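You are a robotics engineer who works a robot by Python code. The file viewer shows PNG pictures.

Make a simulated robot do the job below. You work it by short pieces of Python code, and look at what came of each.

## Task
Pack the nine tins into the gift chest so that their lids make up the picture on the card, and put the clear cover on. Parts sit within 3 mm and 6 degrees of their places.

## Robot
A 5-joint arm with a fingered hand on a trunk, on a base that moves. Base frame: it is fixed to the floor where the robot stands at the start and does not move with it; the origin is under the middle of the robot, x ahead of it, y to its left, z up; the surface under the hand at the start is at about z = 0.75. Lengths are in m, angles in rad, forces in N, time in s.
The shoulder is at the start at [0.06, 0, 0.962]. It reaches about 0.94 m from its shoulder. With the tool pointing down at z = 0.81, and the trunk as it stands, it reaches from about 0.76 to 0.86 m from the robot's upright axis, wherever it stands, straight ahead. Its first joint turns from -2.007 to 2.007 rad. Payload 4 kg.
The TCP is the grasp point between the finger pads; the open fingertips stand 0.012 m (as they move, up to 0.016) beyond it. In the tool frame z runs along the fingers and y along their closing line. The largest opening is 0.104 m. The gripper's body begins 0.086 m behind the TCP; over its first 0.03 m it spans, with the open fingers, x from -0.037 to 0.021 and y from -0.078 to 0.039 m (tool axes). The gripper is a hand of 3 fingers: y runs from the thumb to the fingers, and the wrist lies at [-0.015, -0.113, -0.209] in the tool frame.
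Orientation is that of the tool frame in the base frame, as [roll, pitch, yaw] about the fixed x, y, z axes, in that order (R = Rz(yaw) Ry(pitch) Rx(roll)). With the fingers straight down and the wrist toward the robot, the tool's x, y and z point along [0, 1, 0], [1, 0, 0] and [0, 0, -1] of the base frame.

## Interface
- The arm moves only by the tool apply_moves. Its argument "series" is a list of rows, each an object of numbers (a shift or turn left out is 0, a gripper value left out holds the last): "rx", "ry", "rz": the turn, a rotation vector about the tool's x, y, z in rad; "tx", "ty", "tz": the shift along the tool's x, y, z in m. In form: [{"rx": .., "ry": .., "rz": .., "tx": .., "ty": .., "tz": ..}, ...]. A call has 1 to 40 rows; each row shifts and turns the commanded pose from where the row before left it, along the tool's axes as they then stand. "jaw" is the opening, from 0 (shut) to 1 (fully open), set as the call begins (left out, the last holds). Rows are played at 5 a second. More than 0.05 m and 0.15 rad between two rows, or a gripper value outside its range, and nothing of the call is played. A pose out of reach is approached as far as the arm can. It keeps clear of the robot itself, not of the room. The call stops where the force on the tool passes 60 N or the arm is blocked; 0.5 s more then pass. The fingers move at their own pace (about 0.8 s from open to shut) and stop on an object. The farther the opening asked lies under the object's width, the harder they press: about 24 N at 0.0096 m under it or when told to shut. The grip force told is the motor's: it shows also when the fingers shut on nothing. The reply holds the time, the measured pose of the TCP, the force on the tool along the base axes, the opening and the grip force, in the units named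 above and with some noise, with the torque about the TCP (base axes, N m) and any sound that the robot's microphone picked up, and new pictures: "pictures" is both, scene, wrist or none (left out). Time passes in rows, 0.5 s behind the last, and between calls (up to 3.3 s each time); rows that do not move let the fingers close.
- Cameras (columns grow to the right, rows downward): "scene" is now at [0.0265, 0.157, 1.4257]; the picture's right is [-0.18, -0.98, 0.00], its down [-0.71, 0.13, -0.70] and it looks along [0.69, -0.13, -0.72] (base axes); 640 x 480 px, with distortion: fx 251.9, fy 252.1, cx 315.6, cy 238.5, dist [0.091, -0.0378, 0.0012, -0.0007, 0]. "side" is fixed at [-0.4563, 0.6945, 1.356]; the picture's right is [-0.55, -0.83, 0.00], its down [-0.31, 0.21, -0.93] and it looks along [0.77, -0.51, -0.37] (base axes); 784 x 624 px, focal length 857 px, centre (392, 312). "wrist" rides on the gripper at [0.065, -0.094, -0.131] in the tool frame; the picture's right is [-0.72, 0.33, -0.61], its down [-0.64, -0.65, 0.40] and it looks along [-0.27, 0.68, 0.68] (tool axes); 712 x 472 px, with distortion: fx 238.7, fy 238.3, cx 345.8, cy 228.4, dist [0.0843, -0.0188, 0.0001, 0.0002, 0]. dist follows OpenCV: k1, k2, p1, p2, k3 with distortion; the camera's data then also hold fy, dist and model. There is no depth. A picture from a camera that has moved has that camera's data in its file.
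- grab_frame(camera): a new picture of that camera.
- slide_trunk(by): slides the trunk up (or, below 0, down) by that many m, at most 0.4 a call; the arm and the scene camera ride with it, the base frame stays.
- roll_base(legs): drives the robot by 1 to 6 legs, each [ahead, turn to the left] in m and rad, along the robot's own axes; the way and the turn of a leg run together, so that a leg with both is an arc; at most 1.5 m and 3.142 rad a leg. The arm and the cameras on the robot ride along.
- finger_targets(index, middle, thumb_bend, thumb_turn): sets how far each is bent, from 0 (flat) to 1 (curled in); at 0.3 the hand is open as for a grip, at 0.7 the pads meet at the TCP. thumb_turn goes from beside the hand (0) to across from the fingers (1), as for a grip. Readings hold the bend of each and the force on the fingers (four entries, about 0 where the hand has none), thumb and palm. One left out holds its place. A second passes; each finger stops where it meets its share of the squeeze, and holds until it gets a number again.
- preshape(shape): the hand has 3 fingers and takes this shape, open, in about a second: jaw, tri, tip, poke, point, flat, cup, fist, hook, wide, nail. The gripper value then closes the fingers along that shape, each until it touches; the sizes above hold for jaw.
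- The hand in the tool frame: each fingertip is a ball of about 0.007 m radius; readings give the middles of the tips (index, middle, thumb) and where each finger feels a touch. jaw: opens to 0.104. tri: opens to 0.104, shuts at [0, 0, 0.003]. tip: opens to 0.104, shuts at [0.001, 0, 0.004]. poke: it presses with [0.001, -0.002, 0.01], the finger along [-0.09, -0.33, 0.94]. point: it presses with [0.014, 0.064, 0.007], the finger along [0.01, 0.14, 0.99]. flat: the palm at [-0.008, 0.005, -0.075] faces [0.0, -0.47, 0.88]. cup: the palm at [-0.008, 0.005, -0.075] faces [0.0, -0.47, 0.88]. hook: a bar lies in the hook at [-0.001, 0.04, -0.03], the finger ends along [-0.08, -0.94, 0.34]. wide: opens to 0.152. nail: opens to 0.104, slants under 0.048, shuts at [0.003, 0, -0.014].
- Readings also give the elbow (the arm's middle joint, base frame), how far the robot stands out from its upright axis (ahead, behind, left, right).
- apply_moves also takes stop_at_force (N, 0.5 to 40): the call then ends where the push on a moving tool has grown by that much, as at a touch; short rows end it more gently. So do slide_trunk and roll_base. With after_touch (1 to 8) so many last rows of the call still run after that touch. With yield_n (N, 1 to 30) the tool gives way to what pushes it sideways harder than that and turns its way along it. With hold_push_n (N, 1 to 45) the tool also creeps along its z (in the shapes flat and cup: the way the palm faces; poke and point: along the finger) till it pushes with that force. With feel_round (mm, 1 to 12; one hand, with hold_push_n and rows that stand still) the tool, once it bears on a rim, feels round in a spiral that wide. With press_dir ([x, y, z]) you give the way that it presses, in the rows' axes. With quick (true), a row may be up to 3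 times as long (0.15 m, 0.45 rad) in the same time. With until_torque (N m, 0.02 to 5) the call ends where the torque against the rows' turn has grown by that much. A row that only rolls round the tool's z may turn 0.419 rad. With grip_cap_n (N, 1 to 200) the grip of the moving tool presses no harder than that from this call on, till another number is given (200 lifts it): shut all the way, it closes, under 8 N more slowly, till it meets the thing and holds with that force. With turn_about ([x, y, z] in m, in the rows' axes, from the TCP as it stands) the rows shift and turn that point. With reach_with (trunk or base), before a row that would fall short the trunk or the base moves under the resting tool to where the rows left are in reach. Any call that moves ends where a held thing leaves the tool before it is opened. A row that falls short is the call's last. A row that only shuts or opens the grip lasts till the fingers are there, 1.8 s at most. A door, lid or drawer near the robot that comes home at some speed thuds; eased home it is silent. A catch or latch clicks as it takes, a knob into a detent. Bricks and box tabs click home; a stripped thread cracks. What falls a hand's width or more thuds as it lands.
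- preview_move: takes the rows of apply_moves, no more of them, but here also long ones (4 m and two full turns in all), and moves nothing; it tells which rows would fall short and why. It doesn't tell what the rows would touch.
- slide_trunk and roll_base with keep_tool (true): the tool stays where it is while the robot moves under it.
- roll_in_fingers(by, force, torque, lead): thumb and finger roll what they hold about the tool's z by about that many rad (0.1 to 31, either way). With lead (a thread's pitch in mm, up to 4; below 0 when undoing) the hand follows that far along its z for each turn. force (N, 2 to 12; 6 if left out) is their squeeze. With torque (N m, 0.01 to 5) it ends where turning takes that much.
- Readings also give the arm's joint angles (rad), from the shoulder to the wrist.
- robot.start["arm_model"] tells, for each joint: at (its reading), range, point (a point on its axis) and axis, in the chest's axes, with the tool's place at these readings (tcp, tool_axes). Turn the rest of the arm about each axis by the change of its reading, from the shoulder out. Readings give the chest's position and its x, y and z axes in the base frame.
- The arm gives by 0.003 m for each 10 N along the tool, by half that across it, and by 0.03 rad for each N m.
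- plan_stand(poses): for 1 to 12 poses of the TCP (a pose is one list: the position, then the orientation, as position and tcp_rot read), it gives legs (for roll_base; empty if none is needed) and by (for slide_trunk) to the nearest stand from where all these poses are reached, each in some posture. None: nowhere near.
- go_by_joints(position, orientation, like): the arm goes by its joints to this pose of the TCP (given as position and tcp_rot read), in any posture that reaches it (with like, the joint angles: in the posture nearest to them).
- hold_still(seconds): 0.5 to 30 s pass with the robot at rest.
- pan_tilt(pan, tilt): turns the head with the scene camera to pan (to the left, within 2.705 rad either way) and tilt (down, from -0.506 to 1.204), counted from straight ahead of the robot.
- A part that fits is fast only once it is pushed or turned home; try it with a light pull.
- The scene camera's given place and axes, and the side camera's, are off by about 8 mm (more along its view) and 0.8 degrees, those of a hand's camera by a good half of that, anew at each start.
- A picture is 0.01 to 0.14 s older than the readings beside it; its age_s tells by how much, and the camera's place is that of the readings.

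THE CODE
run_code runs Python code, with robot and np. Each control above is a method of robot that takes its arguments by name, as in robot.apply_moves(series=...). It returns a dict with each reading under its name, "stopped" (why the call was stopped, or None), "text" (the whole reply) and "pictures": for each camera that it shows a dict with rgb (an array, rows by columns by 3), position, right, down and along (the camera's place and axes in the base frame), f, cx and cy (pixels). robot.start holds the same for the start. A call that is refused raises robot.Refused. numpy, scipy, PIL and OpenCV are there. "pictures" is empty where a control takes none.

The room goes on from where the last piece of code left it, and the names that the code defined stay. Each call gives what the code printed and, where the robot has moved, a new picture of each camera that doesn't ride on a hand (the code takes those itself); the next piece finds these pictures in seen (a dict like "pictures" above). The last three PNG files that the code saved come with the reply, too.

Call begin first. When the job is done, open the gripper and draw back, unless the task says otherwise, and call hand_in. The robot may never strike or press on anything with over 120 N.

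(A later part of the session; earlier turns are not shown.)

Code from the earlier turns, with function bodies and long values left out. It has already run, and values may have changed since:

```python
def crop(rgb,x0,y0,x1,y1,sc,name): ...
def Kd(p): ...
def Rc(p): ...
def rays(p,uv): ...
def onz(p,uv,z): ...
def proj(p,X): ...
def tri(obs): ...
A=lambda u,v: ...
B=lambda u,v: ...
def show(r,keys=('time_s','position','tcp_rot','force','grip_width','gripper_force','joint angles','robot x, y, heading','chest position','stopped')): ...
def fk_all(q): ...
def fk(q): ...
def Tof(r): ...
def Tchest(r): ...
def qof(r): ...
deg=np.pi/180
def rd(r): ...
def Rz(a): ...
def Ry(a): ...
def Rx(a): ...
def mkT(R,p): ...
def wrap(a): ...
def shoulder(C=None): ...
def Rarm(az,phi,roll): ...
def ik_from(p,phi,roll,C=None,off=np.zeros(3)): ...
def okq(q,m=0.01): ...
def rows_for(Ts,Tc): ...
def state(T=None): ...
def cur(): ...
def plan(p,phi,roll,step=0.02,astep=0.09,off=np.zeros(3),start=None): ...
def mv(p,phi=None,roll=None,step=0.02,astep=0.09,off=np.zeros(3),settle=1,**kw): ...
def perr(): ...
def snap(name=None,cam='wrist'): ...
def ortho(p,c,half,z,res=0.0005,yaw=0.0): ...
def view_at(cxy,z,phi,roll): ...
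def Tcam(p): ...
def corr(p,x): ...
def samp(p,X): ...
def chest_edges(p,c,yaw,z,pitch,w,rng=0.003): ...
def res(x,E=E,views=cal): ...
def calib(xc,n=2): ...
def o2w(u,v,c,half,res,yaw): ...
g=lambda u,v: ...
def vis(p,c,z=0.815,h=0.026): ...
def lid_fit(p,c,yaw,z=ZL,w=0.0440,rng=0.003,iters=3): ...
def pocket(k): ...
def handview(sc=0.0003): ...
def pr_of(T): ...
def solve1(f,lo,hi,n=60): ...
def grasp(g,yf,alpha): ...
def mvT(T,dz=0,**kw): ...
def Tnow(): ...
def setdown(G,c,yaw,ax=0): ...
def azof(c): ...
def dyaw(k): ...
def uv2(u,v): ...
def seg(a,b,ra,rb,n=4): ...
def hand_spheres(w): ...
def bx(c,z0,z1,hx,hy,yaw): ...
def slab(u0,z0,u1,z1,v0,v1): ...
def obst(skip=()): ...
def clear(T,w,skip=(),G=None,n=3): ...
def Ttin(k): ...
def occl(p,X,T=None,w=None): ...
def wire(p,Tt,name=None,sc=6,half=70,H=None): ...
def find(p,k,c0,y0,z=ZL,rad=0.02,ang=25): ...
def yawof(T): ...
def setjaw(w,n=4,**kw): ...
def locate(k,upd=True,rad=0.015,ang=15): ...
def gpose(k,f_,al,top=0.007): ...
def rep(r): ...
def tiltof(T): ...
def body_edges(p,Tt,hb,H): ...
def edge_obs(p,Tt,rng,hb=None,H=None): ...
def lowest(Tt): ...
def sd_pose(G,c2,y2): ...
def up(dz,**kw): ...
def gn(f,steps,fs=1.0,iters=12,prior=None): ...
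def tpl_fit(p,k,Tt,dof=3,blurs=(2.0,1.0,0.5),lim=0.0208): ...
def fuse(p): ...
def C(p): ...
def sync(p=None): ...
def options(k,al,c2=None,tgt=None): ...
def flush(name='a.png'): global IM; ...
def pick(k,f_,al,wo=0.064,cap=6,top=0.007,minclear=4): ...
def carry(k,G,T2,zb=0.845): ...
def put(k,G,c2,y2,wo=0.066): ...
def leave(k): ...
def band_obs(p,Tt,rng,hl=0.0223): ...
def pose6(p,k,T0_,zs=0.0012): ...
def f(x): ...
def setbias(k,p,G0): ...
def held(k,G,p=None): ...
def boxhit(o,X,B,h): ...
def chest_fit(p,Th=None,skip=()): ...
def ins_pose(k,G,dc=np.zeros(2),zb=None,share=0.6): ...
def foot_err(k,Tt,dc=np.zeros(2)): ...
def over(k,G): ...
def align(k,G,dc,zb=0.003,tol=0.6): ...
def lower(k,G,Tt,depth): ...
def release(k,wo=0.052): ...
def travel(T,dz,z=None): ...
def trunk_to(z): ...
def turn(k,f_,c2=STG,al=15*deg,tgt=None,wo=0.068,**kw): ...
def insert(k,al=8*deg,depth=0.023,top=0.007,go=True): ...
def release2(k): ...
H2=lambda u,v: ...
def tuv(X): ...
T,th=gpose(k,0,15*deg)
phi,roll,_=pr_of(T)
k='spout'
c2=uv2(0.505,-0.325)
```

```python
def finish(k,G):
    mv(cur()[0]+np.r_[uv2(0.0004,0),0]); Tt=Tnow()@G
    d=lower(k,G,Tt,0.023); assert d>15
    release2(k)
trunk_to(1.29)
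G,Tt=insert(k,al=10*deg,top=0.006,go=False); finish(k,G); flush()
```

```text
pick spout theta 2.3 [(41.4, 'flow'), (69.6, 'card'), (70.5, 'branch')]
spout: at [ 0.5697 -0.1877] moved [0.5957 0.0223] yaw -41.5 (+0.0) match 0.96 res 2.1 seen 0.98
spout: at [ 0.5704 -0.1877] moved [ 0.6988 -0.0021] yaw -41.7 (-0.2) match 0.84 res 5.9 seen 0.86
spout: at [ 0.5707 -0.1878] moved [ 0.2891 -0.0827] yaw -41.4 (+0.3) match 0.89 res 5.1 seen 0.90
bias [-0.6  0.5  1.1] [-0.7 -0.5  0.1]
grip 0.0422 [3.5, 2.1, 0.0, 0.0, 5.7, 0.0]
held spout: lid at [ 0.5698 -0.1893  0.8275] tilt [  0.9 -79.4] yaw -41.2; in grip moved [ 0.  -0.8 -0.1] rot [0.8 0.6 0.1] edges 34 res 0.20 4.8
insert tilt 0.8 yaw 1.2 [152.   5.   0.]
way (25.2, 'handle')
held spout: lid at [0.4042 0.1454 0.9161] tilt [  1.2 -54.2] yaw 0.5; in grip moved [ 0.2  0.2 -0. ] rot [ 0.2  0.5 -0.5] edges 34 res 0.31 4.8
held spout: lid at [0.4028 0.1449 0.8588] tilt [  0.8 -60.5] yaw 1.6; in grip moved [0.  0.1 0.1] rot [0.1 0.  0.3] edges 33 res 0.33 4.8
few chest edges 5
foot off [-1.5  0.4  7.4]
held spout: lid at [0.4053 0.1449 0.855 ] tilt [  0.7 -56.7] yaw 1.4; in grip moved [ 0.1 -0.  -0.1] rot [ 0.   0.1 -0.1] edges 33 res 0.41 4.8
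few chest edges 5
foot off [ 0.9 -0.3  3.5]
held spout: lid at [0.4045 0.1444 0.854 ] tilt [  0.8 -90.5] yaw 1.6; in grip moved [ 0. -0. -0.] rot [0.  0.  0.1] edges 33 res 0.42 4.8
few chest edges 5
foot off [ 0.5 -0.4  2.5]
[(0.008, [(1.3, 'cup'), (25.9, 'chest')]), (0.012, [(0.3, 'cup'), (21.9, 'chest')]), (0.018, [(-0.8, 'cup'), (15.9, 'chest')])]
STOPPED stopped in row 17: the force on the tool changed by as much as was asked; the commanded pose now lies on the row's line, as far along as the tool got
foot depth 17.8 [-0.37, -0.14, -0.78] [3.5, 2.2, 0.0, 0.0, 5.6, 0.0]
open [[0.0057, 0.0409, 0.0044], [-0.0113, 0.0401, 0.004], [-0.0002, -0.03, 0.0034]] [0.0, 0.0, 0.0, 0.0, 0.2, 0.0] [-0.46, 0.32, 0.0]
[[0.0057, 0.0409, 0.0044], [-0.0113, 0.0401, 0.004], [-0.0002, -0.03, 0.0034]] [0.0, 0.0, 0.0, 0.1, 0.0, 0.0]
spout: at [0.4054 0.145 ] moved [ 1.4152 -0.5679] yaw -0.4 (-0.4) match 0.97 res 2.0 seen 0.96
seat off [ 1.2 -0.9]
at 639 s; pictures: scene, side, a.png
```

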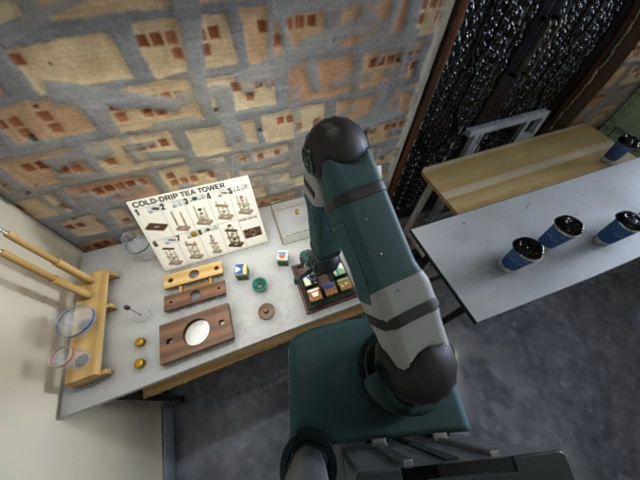

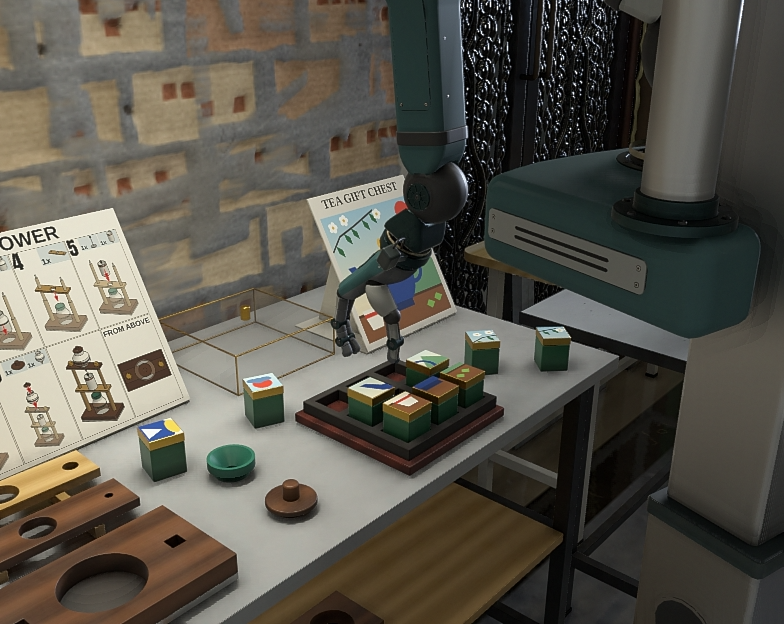

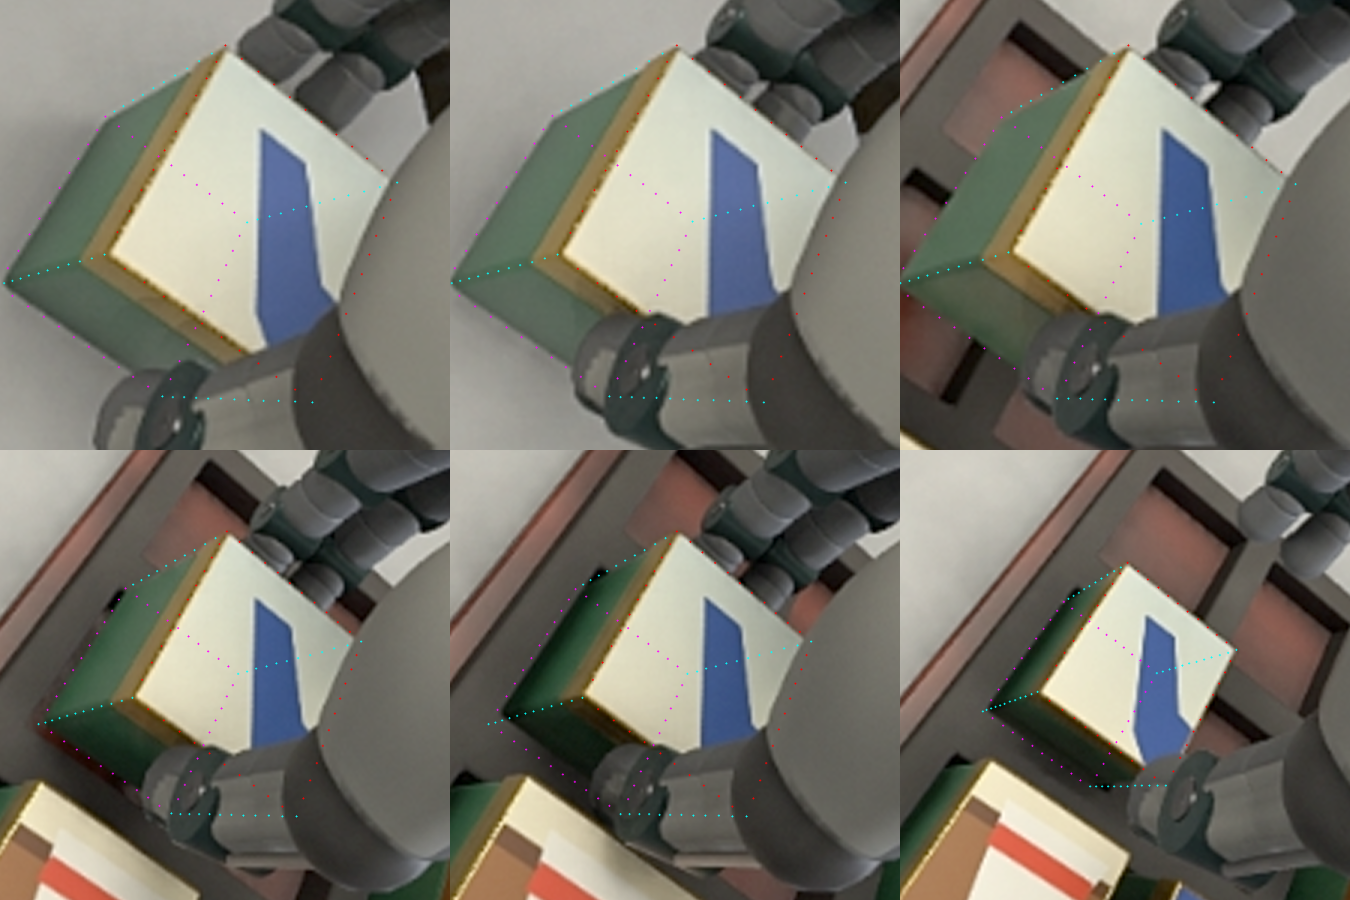

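```python
k='flow'; G,Tt=insert(k,al=10*deg,top=0.006,go=False); finish(k,G); flush()
for tg in (None,-25*deg,-20*deg):
    options('pot',15*deg,uv2(0.48,-0.27),tgt=tg)
options('sun',15*deg,uv2(0.48,-0.27))
```

```text
pick flow theta 3.1 [(75.0, 'chestbase'), (80.5, 'chest'), (81.1, 'branch')]
flow: at [ 0.4837 -0.1124] moved [ 0.1721 -1.239 ] yaw -38.1 (+0.0) match 0.87 res 2.1 seen 0.96
flow: at [ 0.4842 -0.1137] moved [ 0.5216 -1.3006] yaw -38.0 (+0.1) match 0.75 res 3.3 seen 0.90
flow: at [ 0.4842 -0.1136] moved [-0.0135  0.0593] yaw -37.8 (+0.2) match 0.71 res 4.9 seen 0.89
bias [-0.3  0.4  0.7] [-0.5 -0.1  0.1]
grip 0.0432 [3.1, 2.1, 0.0, 0.0, 5.1, 0.0]
held flow: lid at [ 0.4843 -0.1119  0.8281] tilt [  1.8 -88.2] yaw -38.3; in grip moved [ 0.1 -0.4 -0.2] rot [ 1.5  0.7 -0.5] edges 34 res 0.28 5.5
insert tilt 0.5 yaw 0.7 [152.   4.   0.]
way (25.2, 'handle')
held flow: lid at [0.4651 0.1613 0.9185] tilt [  1.  -47.8] yaw 0.4; in grip moved [ 0.1 -0.1  0. ] rot [0.2 0.2 0. ] edges 33 res 0.23 5.0
held flow: lid at [0.4618 0.1623 0.8596] tilt [  1.5 -81.9] yaw 1.1; in grip moved [ 0. -0.  0.] rot [0.9 0.2 0. ] edges 34 res 0.69 5.0
chest seen off by [-0.2 -1. ] -0.14 edges 7 res 0.21
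foot off [-0.4  3.7  8.2]
held flow: lid at [0.4643 0.159  0.854 ] tilt [   0.2 -129.8] yaw 1.6; in grip moved [0.  0.1 0. ] rot [-0.9 -0.1 -0.1] edges 33 res 0.34 4.9
chest seen off by [ 0.6 -0.7] 0.01 edges 8 res 0.31
foot off [ 0.6 -1.7  2.6]
held flow: lid at [0.4631 0.1597 0.8541] tilt [ 1.3 70.9] yaw 0.7; in grip moved [0.  0.5 0. ] rot [-1.4  0.4 -0.3] edges 33 res 0.31 4.8
chest seen off by [-0.2 -0.5] -0.03 edges 7 res 0.13
foot off [-0.7 -2.4  2.7]
held flow: lid at [0.4619 0.1617 0.8537] tilt [  0.3 -92.4] yaw -0.7; in grip moved [-0. -0.  0.] rot [0.4 0.  0. ] edges 33 res 0.68 5.0
few chest edges 6
foot off [-0.5  1.3  2.3]
held flow: lid at [0.4639 0.1613 0.8547] tilt [ 0.5 90.5] yaw -0.2; in grip moved [ 0. -0. -0.] rot [-0.4 -0.  -0. ] edges 33 res 0.31 4.9
few chest edges 7
foot off [ 1.1 -0.4  3.3]
[(0.008, [(0.0, 'spout'), (25.6, 'chest')]), (0.012, [(-1.0, 'spout'), (21.6, 'chest')]), (0.018, [(-2.2, 'spout'), (15.6, 'chest')])]
STOPPED stopped in row 17: the force on the tool changed by as much as was asked; the commanded pose now lies on the row's line, as far along as the tool got
foot depth 18.1 [-0.1, 0.6, 0.65] [2.9, 2.5, 0.0, 0.0, 5.5, 0.1]
open [[0.0055, 0.0402, 0.0035], [-0.0114, 0.0403, 0.004], [-0.0004, -0.029, 0.0032]] [0.0, 0.1, 0.0, 0.0, 0.9, 0.0] [-0.36, 0.06, 0.19]
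[[0.0055, 0.0402, 0.0035], [-0.0112, 0.0417, 0.0039], [-0.0001, -0.0296, 0.0033]] [0.0, 0.0, 0.0, 0.0, 0.0, 0.0]
flow: at [0.4647 0.1607] moved [ 1.7593 -0.7197] yaw 0.3 (+0.3) match 0.79 res 2.4 seen 0.95
seat off [ 1.5 -1.2]
pot     f0 th  -26 phi  214 roll   127 False [(12.9, 'funnel')] -> tilt  24.4 phi  158 roll    -5 True [(47.2, 'branch')]
pot     f1 th   21 phi  150 roll    45 True [(29.2, 'funnel')] -> tilt -25.0 phi  199 roll   -77 True [(57.9, 'chestbase')]
pot     f2 th  -23 phi  149 roll   -48 True [(6.7, 'planks')] -> tilt -23.6 phi  202 roll  -177 False [(71.8, 'branch')]
pot     f3 th   27 phi  214 roll  -126 False [(13.3, 'funnel')] -> tilt  20.7 phi  155 roll    92 True [(9.2, 'branch')]
pot     f0 th  -26 phi  214 roll   127 False [(12.9, 'funnel')] -> tilt  34.3 phi  157 roll    20 True [(43.5, 'branch')]
pot     f1 th   21 phi  150 roll    45 True [(29.2, 'funnel')] -> tilt -34.9 phi  202 roll   -50 True [(29.4, 'card')]
pot     f2 th  -23 phi  149 roll   -48 True [(6.7, 'planks')] -> tilt -37.1 phi  206 roll  -145 True [(67.3, 'chestbase')]
pot     f3 th   27 phi  214 roll  -126 False [(13.3, 'funnel')] -> tilt  33.6 phi  154 roll   122 True [(-10.8, 'branch')]
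pot     f0 th  -26 phi  214 roll   127 False [(12.9, 'funnel')] -> tilt  32.3 phi  157 roll    16 True [(44.2, 'branch')]
pot     f1 th   21 phi  150 roll    45 True [(29.2, 'funnel')] -> tilt -32.8 phi  201 roll   -55 True [(34.9, 'card')]
pot     f2 th  -23 phi  149 roll   -48 True [(6.7, 'planks')] -> tilt -34.2 phi  205 roll  -151 True [(69.0, 'chestbase')]
pot     f3 th   27 phi  214 roll  -126 False [(13.3, 'funnel')] -> tilt  30.9 phi  154 roll   116 True [(-9.4, 'branch')]
sun     f0 th   19 phi  209 roll  -138 True [(20.8, 'chestbase')] -> tilt -22.2 phi  158 roll    -9 True [(69.9, 'branch')]
sun     f1 th  -41 phi  226 roll   113 False [(12.7, 'chest')] -> tilt -29.6 phi  142 roll  -110 True [(36.1, 'handle')]
sun     f2 th   14 phi  154 roll    34 True [(13.7, 'cover')] -> tilt  18.5 phi  202 roll   169 True [(42.1, 'branch')]
sun     f3 th  -32 phi  142 roll   -59 True [(22.5, 'flow')] -> tilt  35.2 phi  211 roll    57 True [(43.2, 'branch')]
at 679 s; pictures: scene, side, a.png
```

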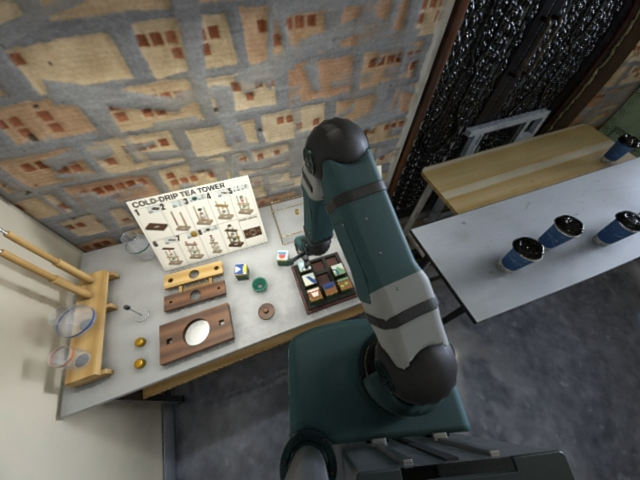

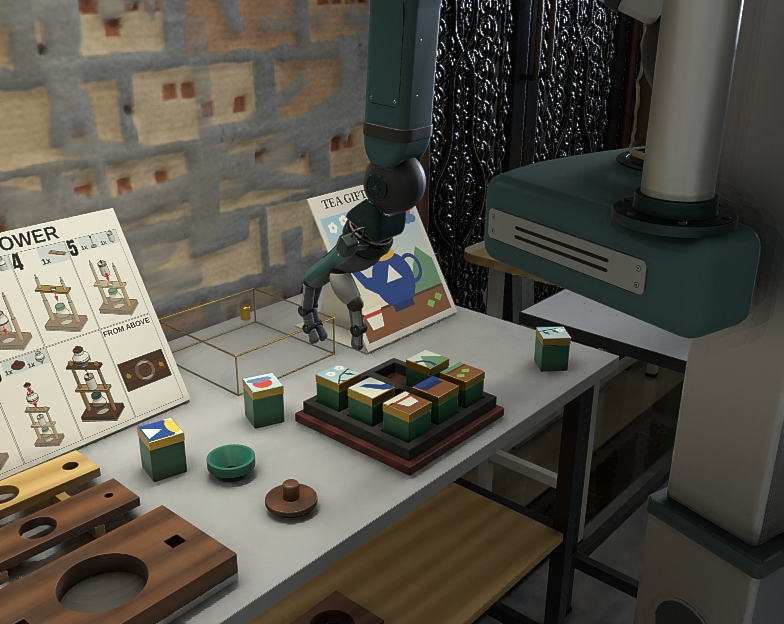

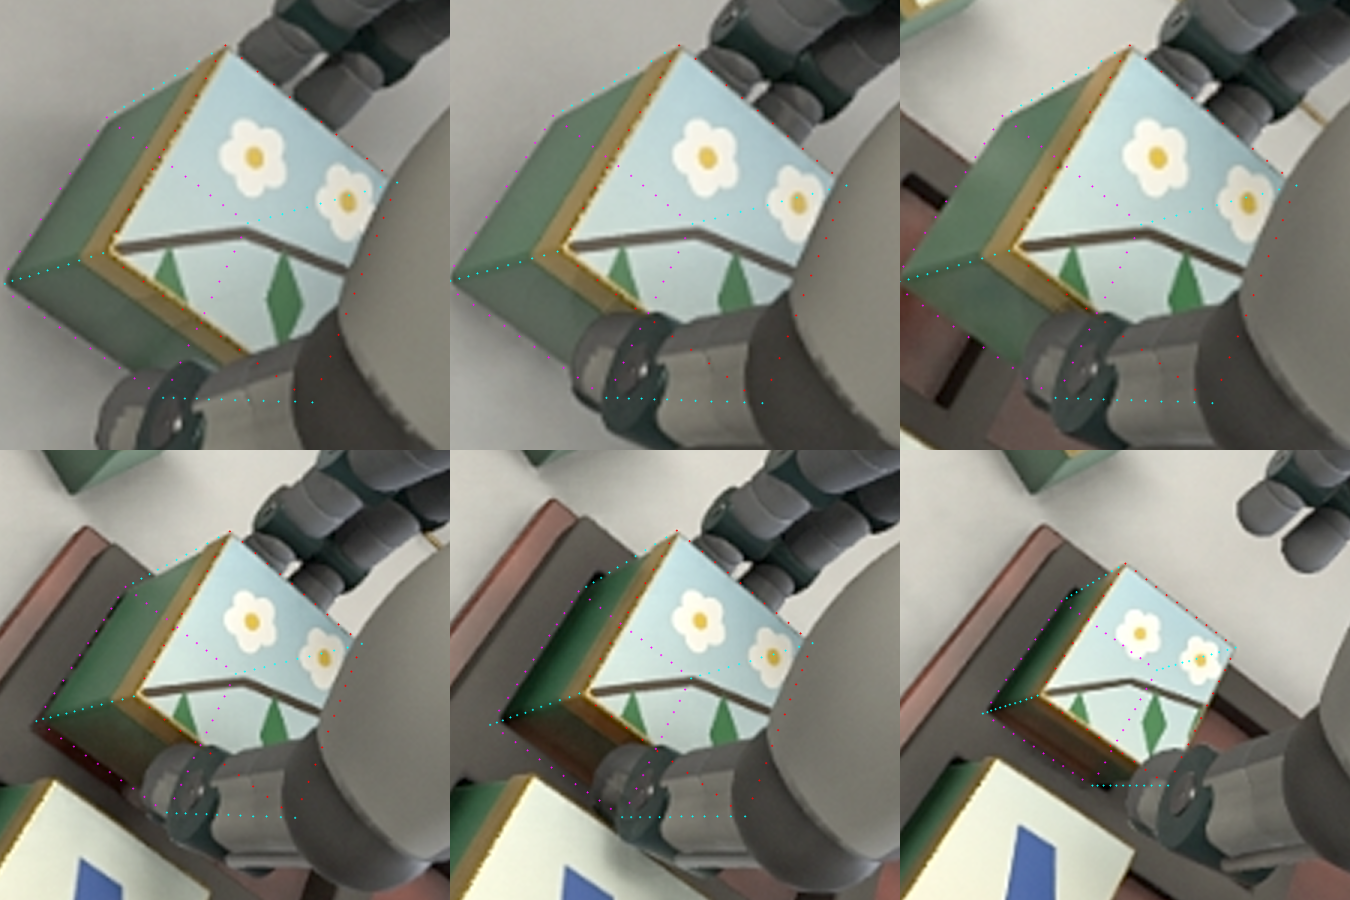

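```python
src=open('lib15.py').read().split('def lower')[0].replace("p,G=held(k,G); sync(p); Tt","p,Gn=held(k,G); G=mkT(Rot.from_matrix(np.array([G[:3,:3],Gn[:3,:3]])).mean().as_matrix(),(G[:3,3]+Gn[:3,3])/2); sync(p); Tt"); exec(src)
k='pot'; c2=uv2(0.485,-0.275); options(k,15*deg,c2,tgt=24*deg)
turn(k,1,c2=c2,tgt=24*deg,wo=0.07); flush(); options(k,15*deg,c2)
```

```text
pot     f0 th  -26 phi  214 roll   127 False [(12.9, 'funnel')] -> tilt  15.6 phi  156 roll   -27 True [(57.9, 'branch')]
pot     f1 th   21 phi  150 roll    45 True [(29.2, 'funnel')] -> tilt -16.9 phi  200 roll  -101 True [(63.1, 'chestbase')]
pot     f2 th  -23 phi  149 roll   -48 True [(6.7, 'planks')] -> tilt -12.5 phi  204 roll   155 True [(48.9, 'branch')]
pot     f3 th   27 phi  214 roll  -126 False [(13.3, 'funnel')] -> tilt   9.3 phi  151 roll    68 True [(36.6, 'branch')]
pick pot theta 20.5 [(29.2, 'funnel'), (55.2, 'planks'), (78.9, 'card2')]
pot: at [0.4771 0.4089] moved [ 0.6172 -0.8114] yaw -105.0 (-0.0) match 0.87 res 2.8 seen 0.89
pot: at [0.4771 0.4095] moved [0.0474 0.6226] yaw -104.8 (+0.3) match 0.72 res 7.0 seen 0.89
pot: at [0.4776 0.4091] moved [ 0.455  -0.3801] yaw -104.6 (+0.2) match 0.76 res 6.5 seen 0.91
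bias [-0.  -0.   0.1] [ 0.6 -0.6 -0.1]
grip 0.0434 [3.2, 2.0, 0.0, 0.0, 5.0, 0.0]
held pot: lid at [0.4772 0.4089 0.8276] tilt [ 1.7 28.5] yaw -103.9; in grip moved [-0.1  0.2  0.1] rot [-1.6 -0.9  0.8] edges 12 res 0.38 6.2
tilt -18.838279155226587 [(16.8, 'table'), (61.0, 'chestbase'), (64.9, 'chest')]
way (19.1, 'flow')
held pot: lid at [ 0.5333 -0.1205  0.9137] tilt [20.1 88.1] yaw -8.1; in grip moved [0.1 0.3 0. ] rot [-1.1  3.2 -0.2] edges 13 res 0.32 7.2
put tilt -20.5 [ 197. -101.    0.] [(59.4, 'chestbase'), (63.2, 'chest'), (70.8, 'branch')]
STOPPED stopped in row 9: the force on the tool changed by as much as was asked; the commanded pose now lies on the row's line, as far along as the tool got
touch at -0.00137584091917331 True
pot: at [ 0.5436 -0.1432] moved [ 3.7774 -3.6957] yaw -7.3 (-0.1) match 0.66 res 4.7 seen 0.61
[(5.1, 'pot'), (15.5, 'table'), (58.8, 'chestbase')]
pot: at [ 0.5438 -0.1431] moved [0.2123 0.1033] yaw -7.1 (+0.3) match 0.77 res 4.8 seen 0.90
yaw error 23.0
pot     f0 th  -10 phi  156 roll   -26 True [(66.2, 'branch')] -> tilt   8.9 phi  158 roll    -4 True [(61.8, 'branch')]
pot     f2 th  -11 phi  204 roll   153 True [(38.6, 'branch')] -> tilt -11.4 phi  202 roll  -179 False [(70.4, 'branch')]
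pot     f3 th   47 phi  129 roll    71 True [(14.6, 'branch')] -> tilt  23.5 phi  137 roll   101 True [(-5.8, 'branch')]
at 715 s; pictures: scene, side, a.png
```

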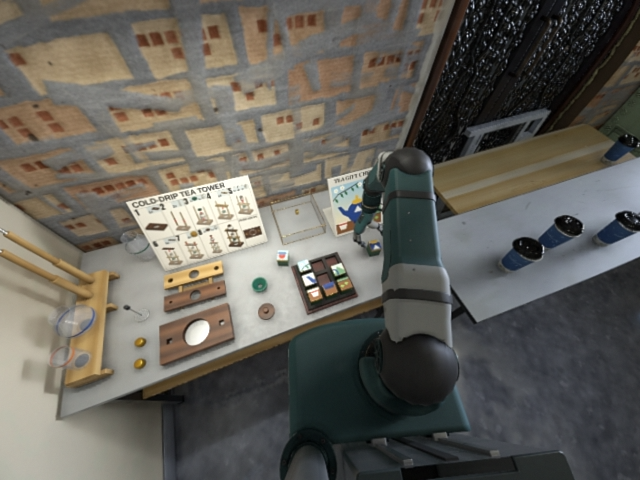

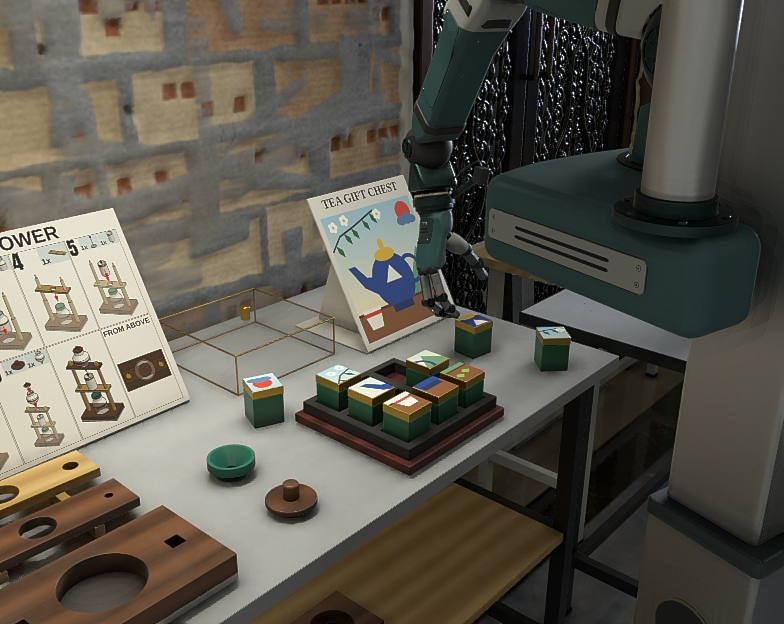

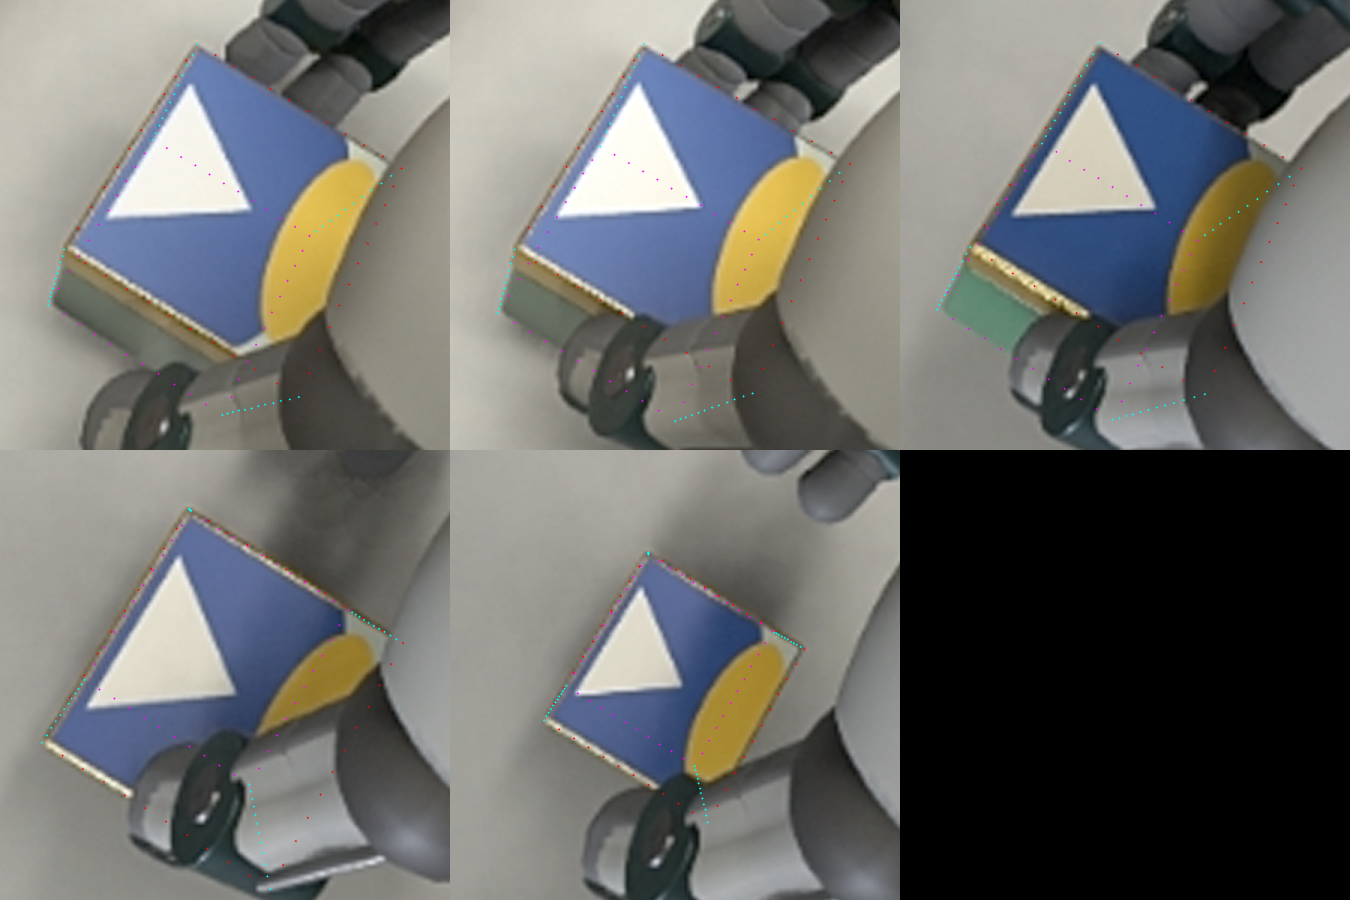

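```python
turn(k,0,c2=c2,tgt=dyaw(k)-1.0*deg); flush('b.png')
G,Tt=insert(k,al=10*deg,top=0.006,go=False); flush()
```

```text
pick pot theta -10.3 [(66.2, 'branch'), (68.2, 'card'), (104.1, 'handle')]
pot: at [ 0.5446 -0.1433] moved [ 0.8053 -0.1523] yaw -6.9 (+0.1) match 0.94 res 4.0 seen 1.00
pot: at [ 0.5441 -0.1431] moved [-0.4491  0.1879] yaw -6.8 (+0.1) match 0.84 res 8.1 seen 0.80
bias [-0.   0.1  0.1] [-0.4 -0.7  0.2]
grip 0.0425 [3.3, 1.8, 0.0, 0.0, 5.4, 0.1]
held pot: lid at [ 0.5462 -0.1427  0.8286] tilt [ 2.  23.4] yaw -7.3; in grip moved [ 1.5  0.1 -0.2] rot [-0.5  1.9 -0.5] edges 36 res 0.28 6.8
tilt 8.697146511518365 [(29.7, 'table'), (62.1, 'branch'), (79.3, 'card')]
way (78.9, 'branch')
held pot: lid at [ 0.5369 -0.1481  0.9182] tilt [   8.4 -105.3] yaw -30.7; in grip moved [ 0.1 -0.3 -0.2] rot [-0.2  0.  -0.3] edges 36 res 0.20 9.3
put tilt 8.4 [156.  -3.   0.] [(62.3, 'branch'), (79.1, 'card'), (109.3, 'chestbase')]
STOPPED stopped in row 8: the force on the tool changed by as much as was asked; the commanded pose now lies on the row's line, as far along as the tool got
touch at -0.001160825071982008 True
pot: at [ 0.539  -0.1445] moved [-0.7825 -4.9969] yaw -29.6 (+1.2) match 0.92 res 3.6 seen 0.92
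[(9.5, 'pot'), (29.2, 'table'), (72.2, 'branch')]
pot: at [ 0.5385 -0.1444] moved [-0.5655  0.1117] yaw -29.8 (-0.2) match 0.95 res 3.7 seen 1.00
yaw error 0.6
pick pot theta -1.7 [(74.1, 'branch'), (80.9, 'card'), (116.0, 'handle')]
pot: at [ 0.5384 -0.1438] moved [-0.0954  0.6434] yaw -29.8 (+0.0) match 0.95 res 3.7 seen 0.99
pot: at [ 0.5384 -0.1448] moved [ 0.0846 -1.0432] yaw -29.2 (+0.6) match 0.88 res 8.1 seen 0.86
pot: at [ 0.5388 -0.1436] moved [0.3506 1.1723] yaw -29.2 (+0.0) match 0.91 res 5.6 seen 0.88
bias [-0.2  0.3  0.4] [-0.5 -0.6  0.1]
grip 0.0414 [3.5, 2.2, 0.0, 0.0, 5.7, 0.0]
held pot: lid at [ 0.539  -0.144   0.8283] tilt [  0.8 -33. ] yaw -29.5; in grip moved [ 0.1 -0.1 -0.3] rot [ 0.2  0.7 -0.3] edges 35 res 0.26 6.6
insert tilt 0.2 yaw 0.4 [152.  -4.  -0.]
way (25.4, 'handle')
held pot: lid at [0.4206 0.0854 0.9172] tilt [  0.7 -40.8] yaw 0.2; in grip moved [-0.2 -0.   0.3] rot [0.2 0.2 0. ] edges 35 res 0.41 5.5
held pot: lid at [0.4199 0.088  0.8592] tilt [  0.5 -57.2] yaw 0.7; in grip moved [ 0.  -0.  -0.1] rot [-0.   0.   0.1] edges 34 res 0.35 5.4
few chest edges 3
foot off [0.3 1.8 7.7]
held pot: lid at [0.4205 0.0857 0.8549] tilt [  0.2 -68.3] yaw 0.6; in grip moved [ 0. -0. -0.] rot [-0.1 -0.1 -0. ] edges 34 res 0.20 5.3
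few chest edges 4
foot off [ 0.3 -0.8  3.5]
held pot: lid at [0.4196 0.0859 0.8532] tilt [  0.3 -73.1] yaw 0.7; in grip moved [ 0. -0. -0.] rot [ 0.  -0.1  0. ] edges 34 res 0.24 5.4
few chest edges 4
foot off [-0.4 -0.3  1.7]
[(0.008, [(0.1, 'foot'), (21.6, 'flow')]), (0.012, [(-1.4, 'foot'), (21.1, 'flow')]), (0.018, [(-2.5, 'foot'), (16.2, 'chest')])]
at 769 s; pictures: scene, side, b.png, a.png
```

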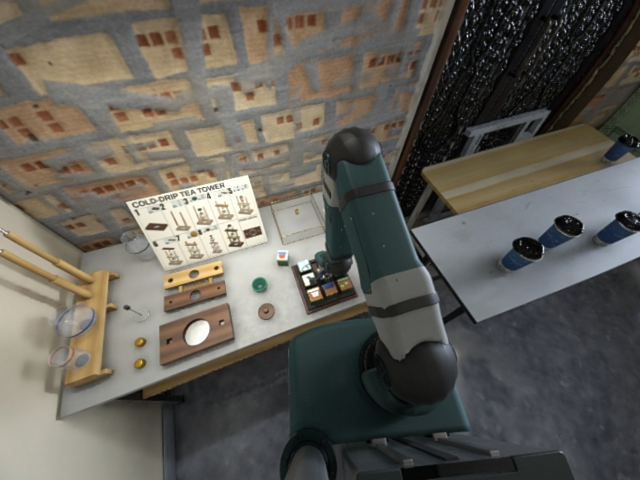

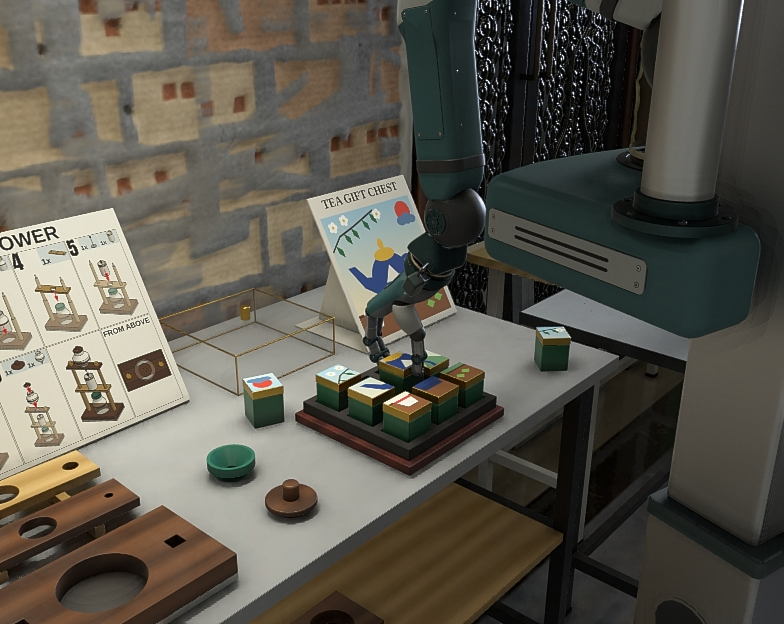

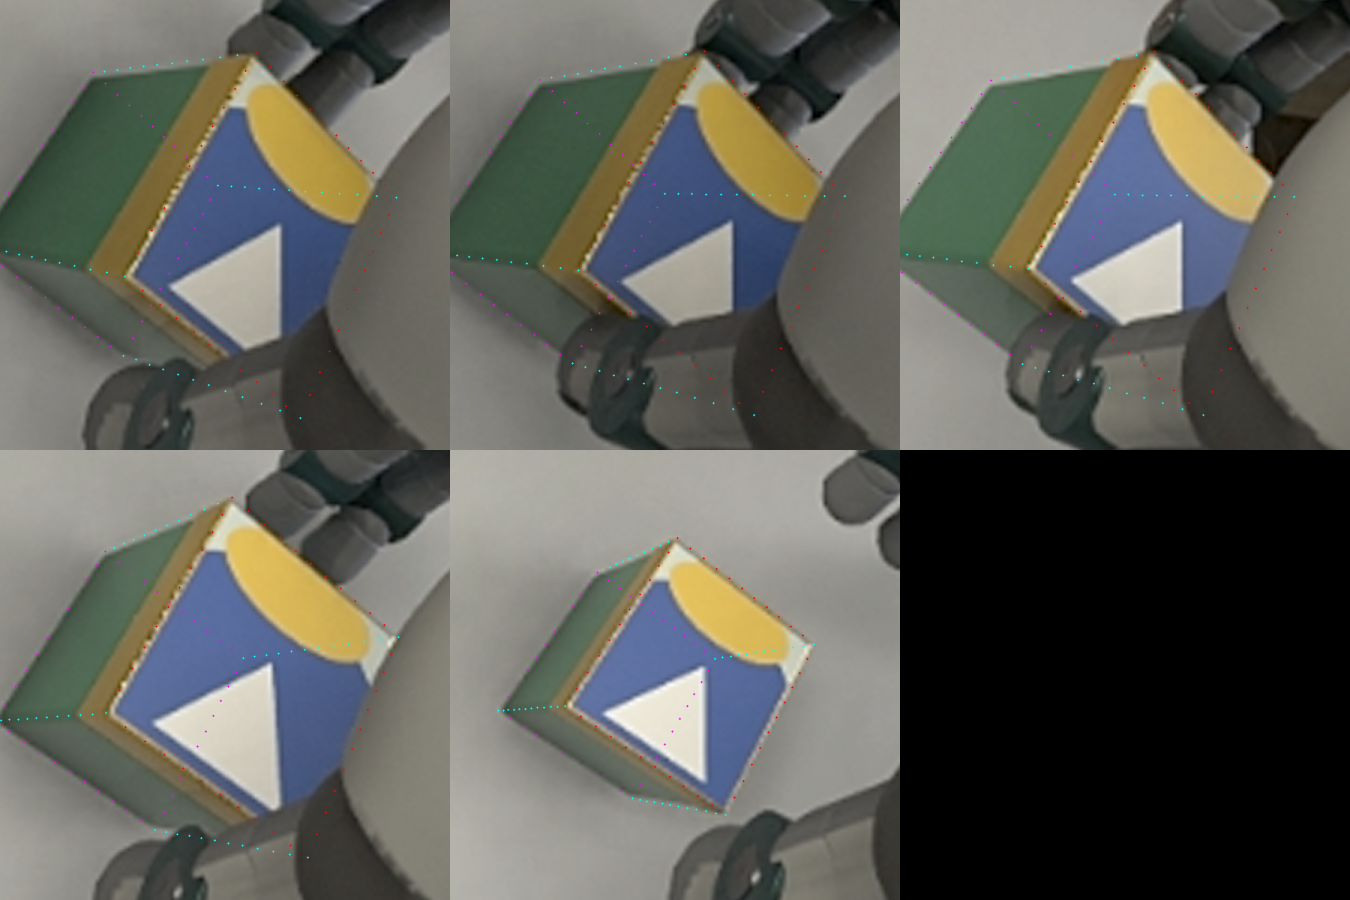

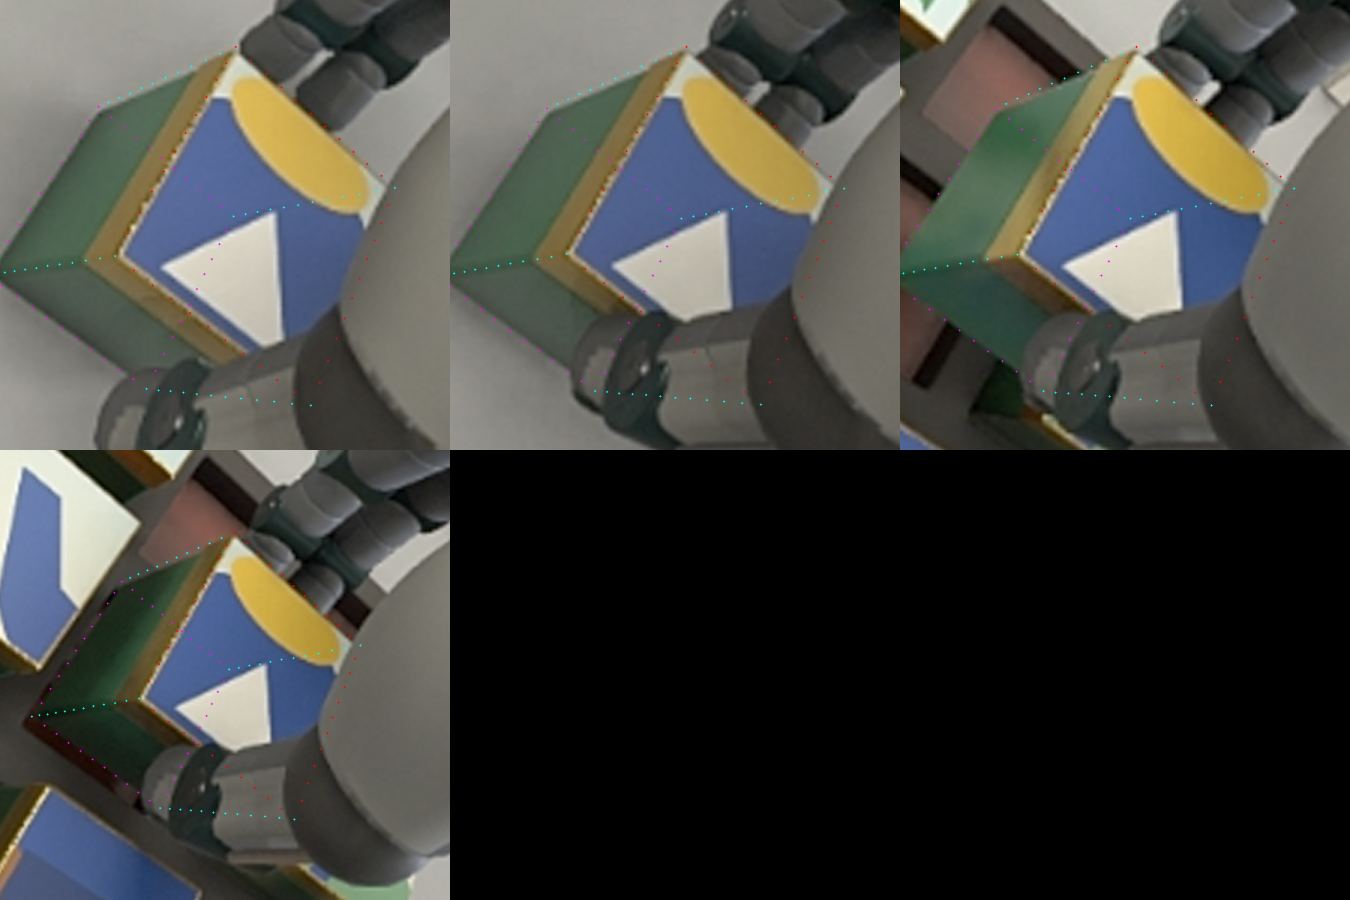

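```python
finish(k,G); flush('b.png')
k='branch'; G,Tt=insert(k,al=10*deg,top=0.006,go=False); finish(k,G); flush()
options('sun',15*deg,uv2(0.47,-0.28)); options('sun',15*deg,uv2(0.47,-0.28),tgt=-10*deg)
```

```text
STOPPED stopped in row 16: the force on the tool changed by as much as was asked; the commanded pose now lies on the row's line, as far along as the tool got
foot depth 16.8 [0.11, 0.02, 0.51] [3.5, 2.2, 0.1, 0.1, 5.8, 0.0]
open [[0.0048, 0.039, 0.0047], [-0.0104, 0.0401, 0.0049], [-0.0006, -0.0308, 0.0035]] [0.0, 0.1, 0.0, 0.0, 0.4, 0.1] [0.02, -0.2, 0.17]
[[0.0057, 0.0417, 0.0039], [-0.0109, 0.0408, 0.0035], [0.0002, -0.0302, 0.0035]] [0.0, 0.0, 0.0, 0.1, 0.0, 0.0]
pot: at [0.4217 0.0871] moved [1.8922 0.5094] yaw -0.2 (-0.2) match 0.97 res 3.5 seen 0.99
seat off [2. 0.]
pick branch theta -1.7 [(138.3, 'leaf'), (144.8, 'handle'), (156.1, 'chestbase')]
branch: at [ 0.4355 -0.2166] moved [ 0.2296 -0.5683] yaw -43.1 (-0.0) match 0.88 res 2.3 seen 0.99
branch: at [ 0.4345 -0.2164] moved [-0.9466  0.2227] yaw -43.0 (+0.2) match 0.43 res 7.9 seen 0.85
branch: at [ 0.4347 -0.2169] moved [ 0.1833 -0.5762] yaw -43.0 (-0.1) match 0.45 res 7.2 seen 0.86
bias [-0.3  0.4  0.6] [-0.2 -0.7  0.1]
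grip 0.0399 [3.4, 2.4, 0.0, 0.0, 5.7, 0.1]
held branch: lid at [ 0.4334 -0.2157  0.8288] tilt [1.6 4.4] yaw -43.0; in grip moved [-0.3 -0.1 -0.4] rot [-0.8  1.3 -0. ] edges 33 res 0.33 7.5
insert tilt -0.3 yaw -0.4 [152.  -2.  -0.]
way (25.3, 'handle')
held branch: lid at [0.4759 0.1034 0.9181] tilt [  0.6 -74.4] yaw -0.4; in grip moved [-0.1 -0.6  0.1] rot [ 0.9  0.1 -0.2] edges 34 res 0.40 6.6
held branch: lid at [0.4788 0.101  0.8576] tilt [  1.7 -64.7] yaw -0.4; in grip moved [-0.  -0.1 -0.1] rot [ 1.6  0.2 -0.8] edges 35 res 0.41 6.8
few chest edges 2
foot off [-0.7  0.2  6.1]
held branch: lid at [0.4797 0.1012 0.8547] tilt [  0.9 -62.1] yaw 1.6; in grip moved [ 0.  -0.  -0.1] rot [ 0.1 -0.   0.1] edges 33 res 0.35 6.7
few chest edges 0
foot off [ 0.4 -0.6  3.3]
[(0.008, [(-0.3, 'pot'), (22.8, 'flow')]), (0.012, [(-1.6, 'pot'), (22.0, 'chest')]), (0.018, [(-2.8, 'pot'), (16.0, 'chest')])]
STOPPED stopped in row 17: the force on the tool changed by as much as was asked; the commanded pose now lies on the row's line, as far along as the tool got
foot depth 17.2 [0.75, 0.32, 0.7] [3.5, 2.4, 0.0, 0.0, 5.8, 0.0]
open [[0.0058, 0.0415, 0.0039], [-0.012, 0.0395, 0.0046], [-0.0002, -0.0297, 0.0027]] [0.1, 0.1, 0.0, 0.0, 0.4, 0.1] [-0.58, -0.19, -0.49]
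[[0.0058, 0.0415, 0.0039], [-0.0115, 0.0394, 0.0042], [-0.0002, -0.0297, 0.0027]] [0.1, 0.0, 0.1, 0.0, 0.0, 0.1]
branch: at [0.4803 0.1034] moved [1.5703 0.8772] yaw 0.5 (+0.5) match 0.85 res 2.4 seen 0.98
seat off [1.7 0.4]
sun     f0 th   19 phi  209 roll  -138 True [(20.8, 'chestbase')] -> tilt -22.2 phi  158 roll    -9 True [(82.0, 'card')]
sun     f1 th  -41 phi  226 roll   113 False [(12.7, 'chest')] -> tilt -29.5 phi  142 roll  -110 True [(45.1, 'handle')]
sun     f2 th   14 phi  154 roll    34 True [(13.7, 'cover')] -> tilt  18.5 phi  202 roll   169 True [(106.0, 'card')]
sun     f3 th  -32 phi  142 roll   -59 True [(22.5, 'flow')] -> tilt  35.2 phi  211 roll    57 True [(67.7, 'card')]
sun     f0 th   19 phi  209 roll  -138 True [(20.8, 'chestbase')] -> tilt -15.2 phi  158 roll    10 True [(87.6, 'card')]
sun     f1 th  -41 phi  226 roll   113 False [(12.7, 'chest')] -> tilt -15.6 phi  141 roll   -88 True [(65.4, 'handle')]
sun     f2 th   14 phi  154 roll    34 True [(13.7, 'cover')] -> tilt   9.5 phi  202 roll  -167 True [(102.6, 'card')]
sun     f3 th  -32 phi  142 roll   -59 True [(22.5, 'flow')] -> tilt  23.6 phi  209 roll    81 True [(81.3, 'card')]
at 818 s; pictures: scene, side, b.png, a.png
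```

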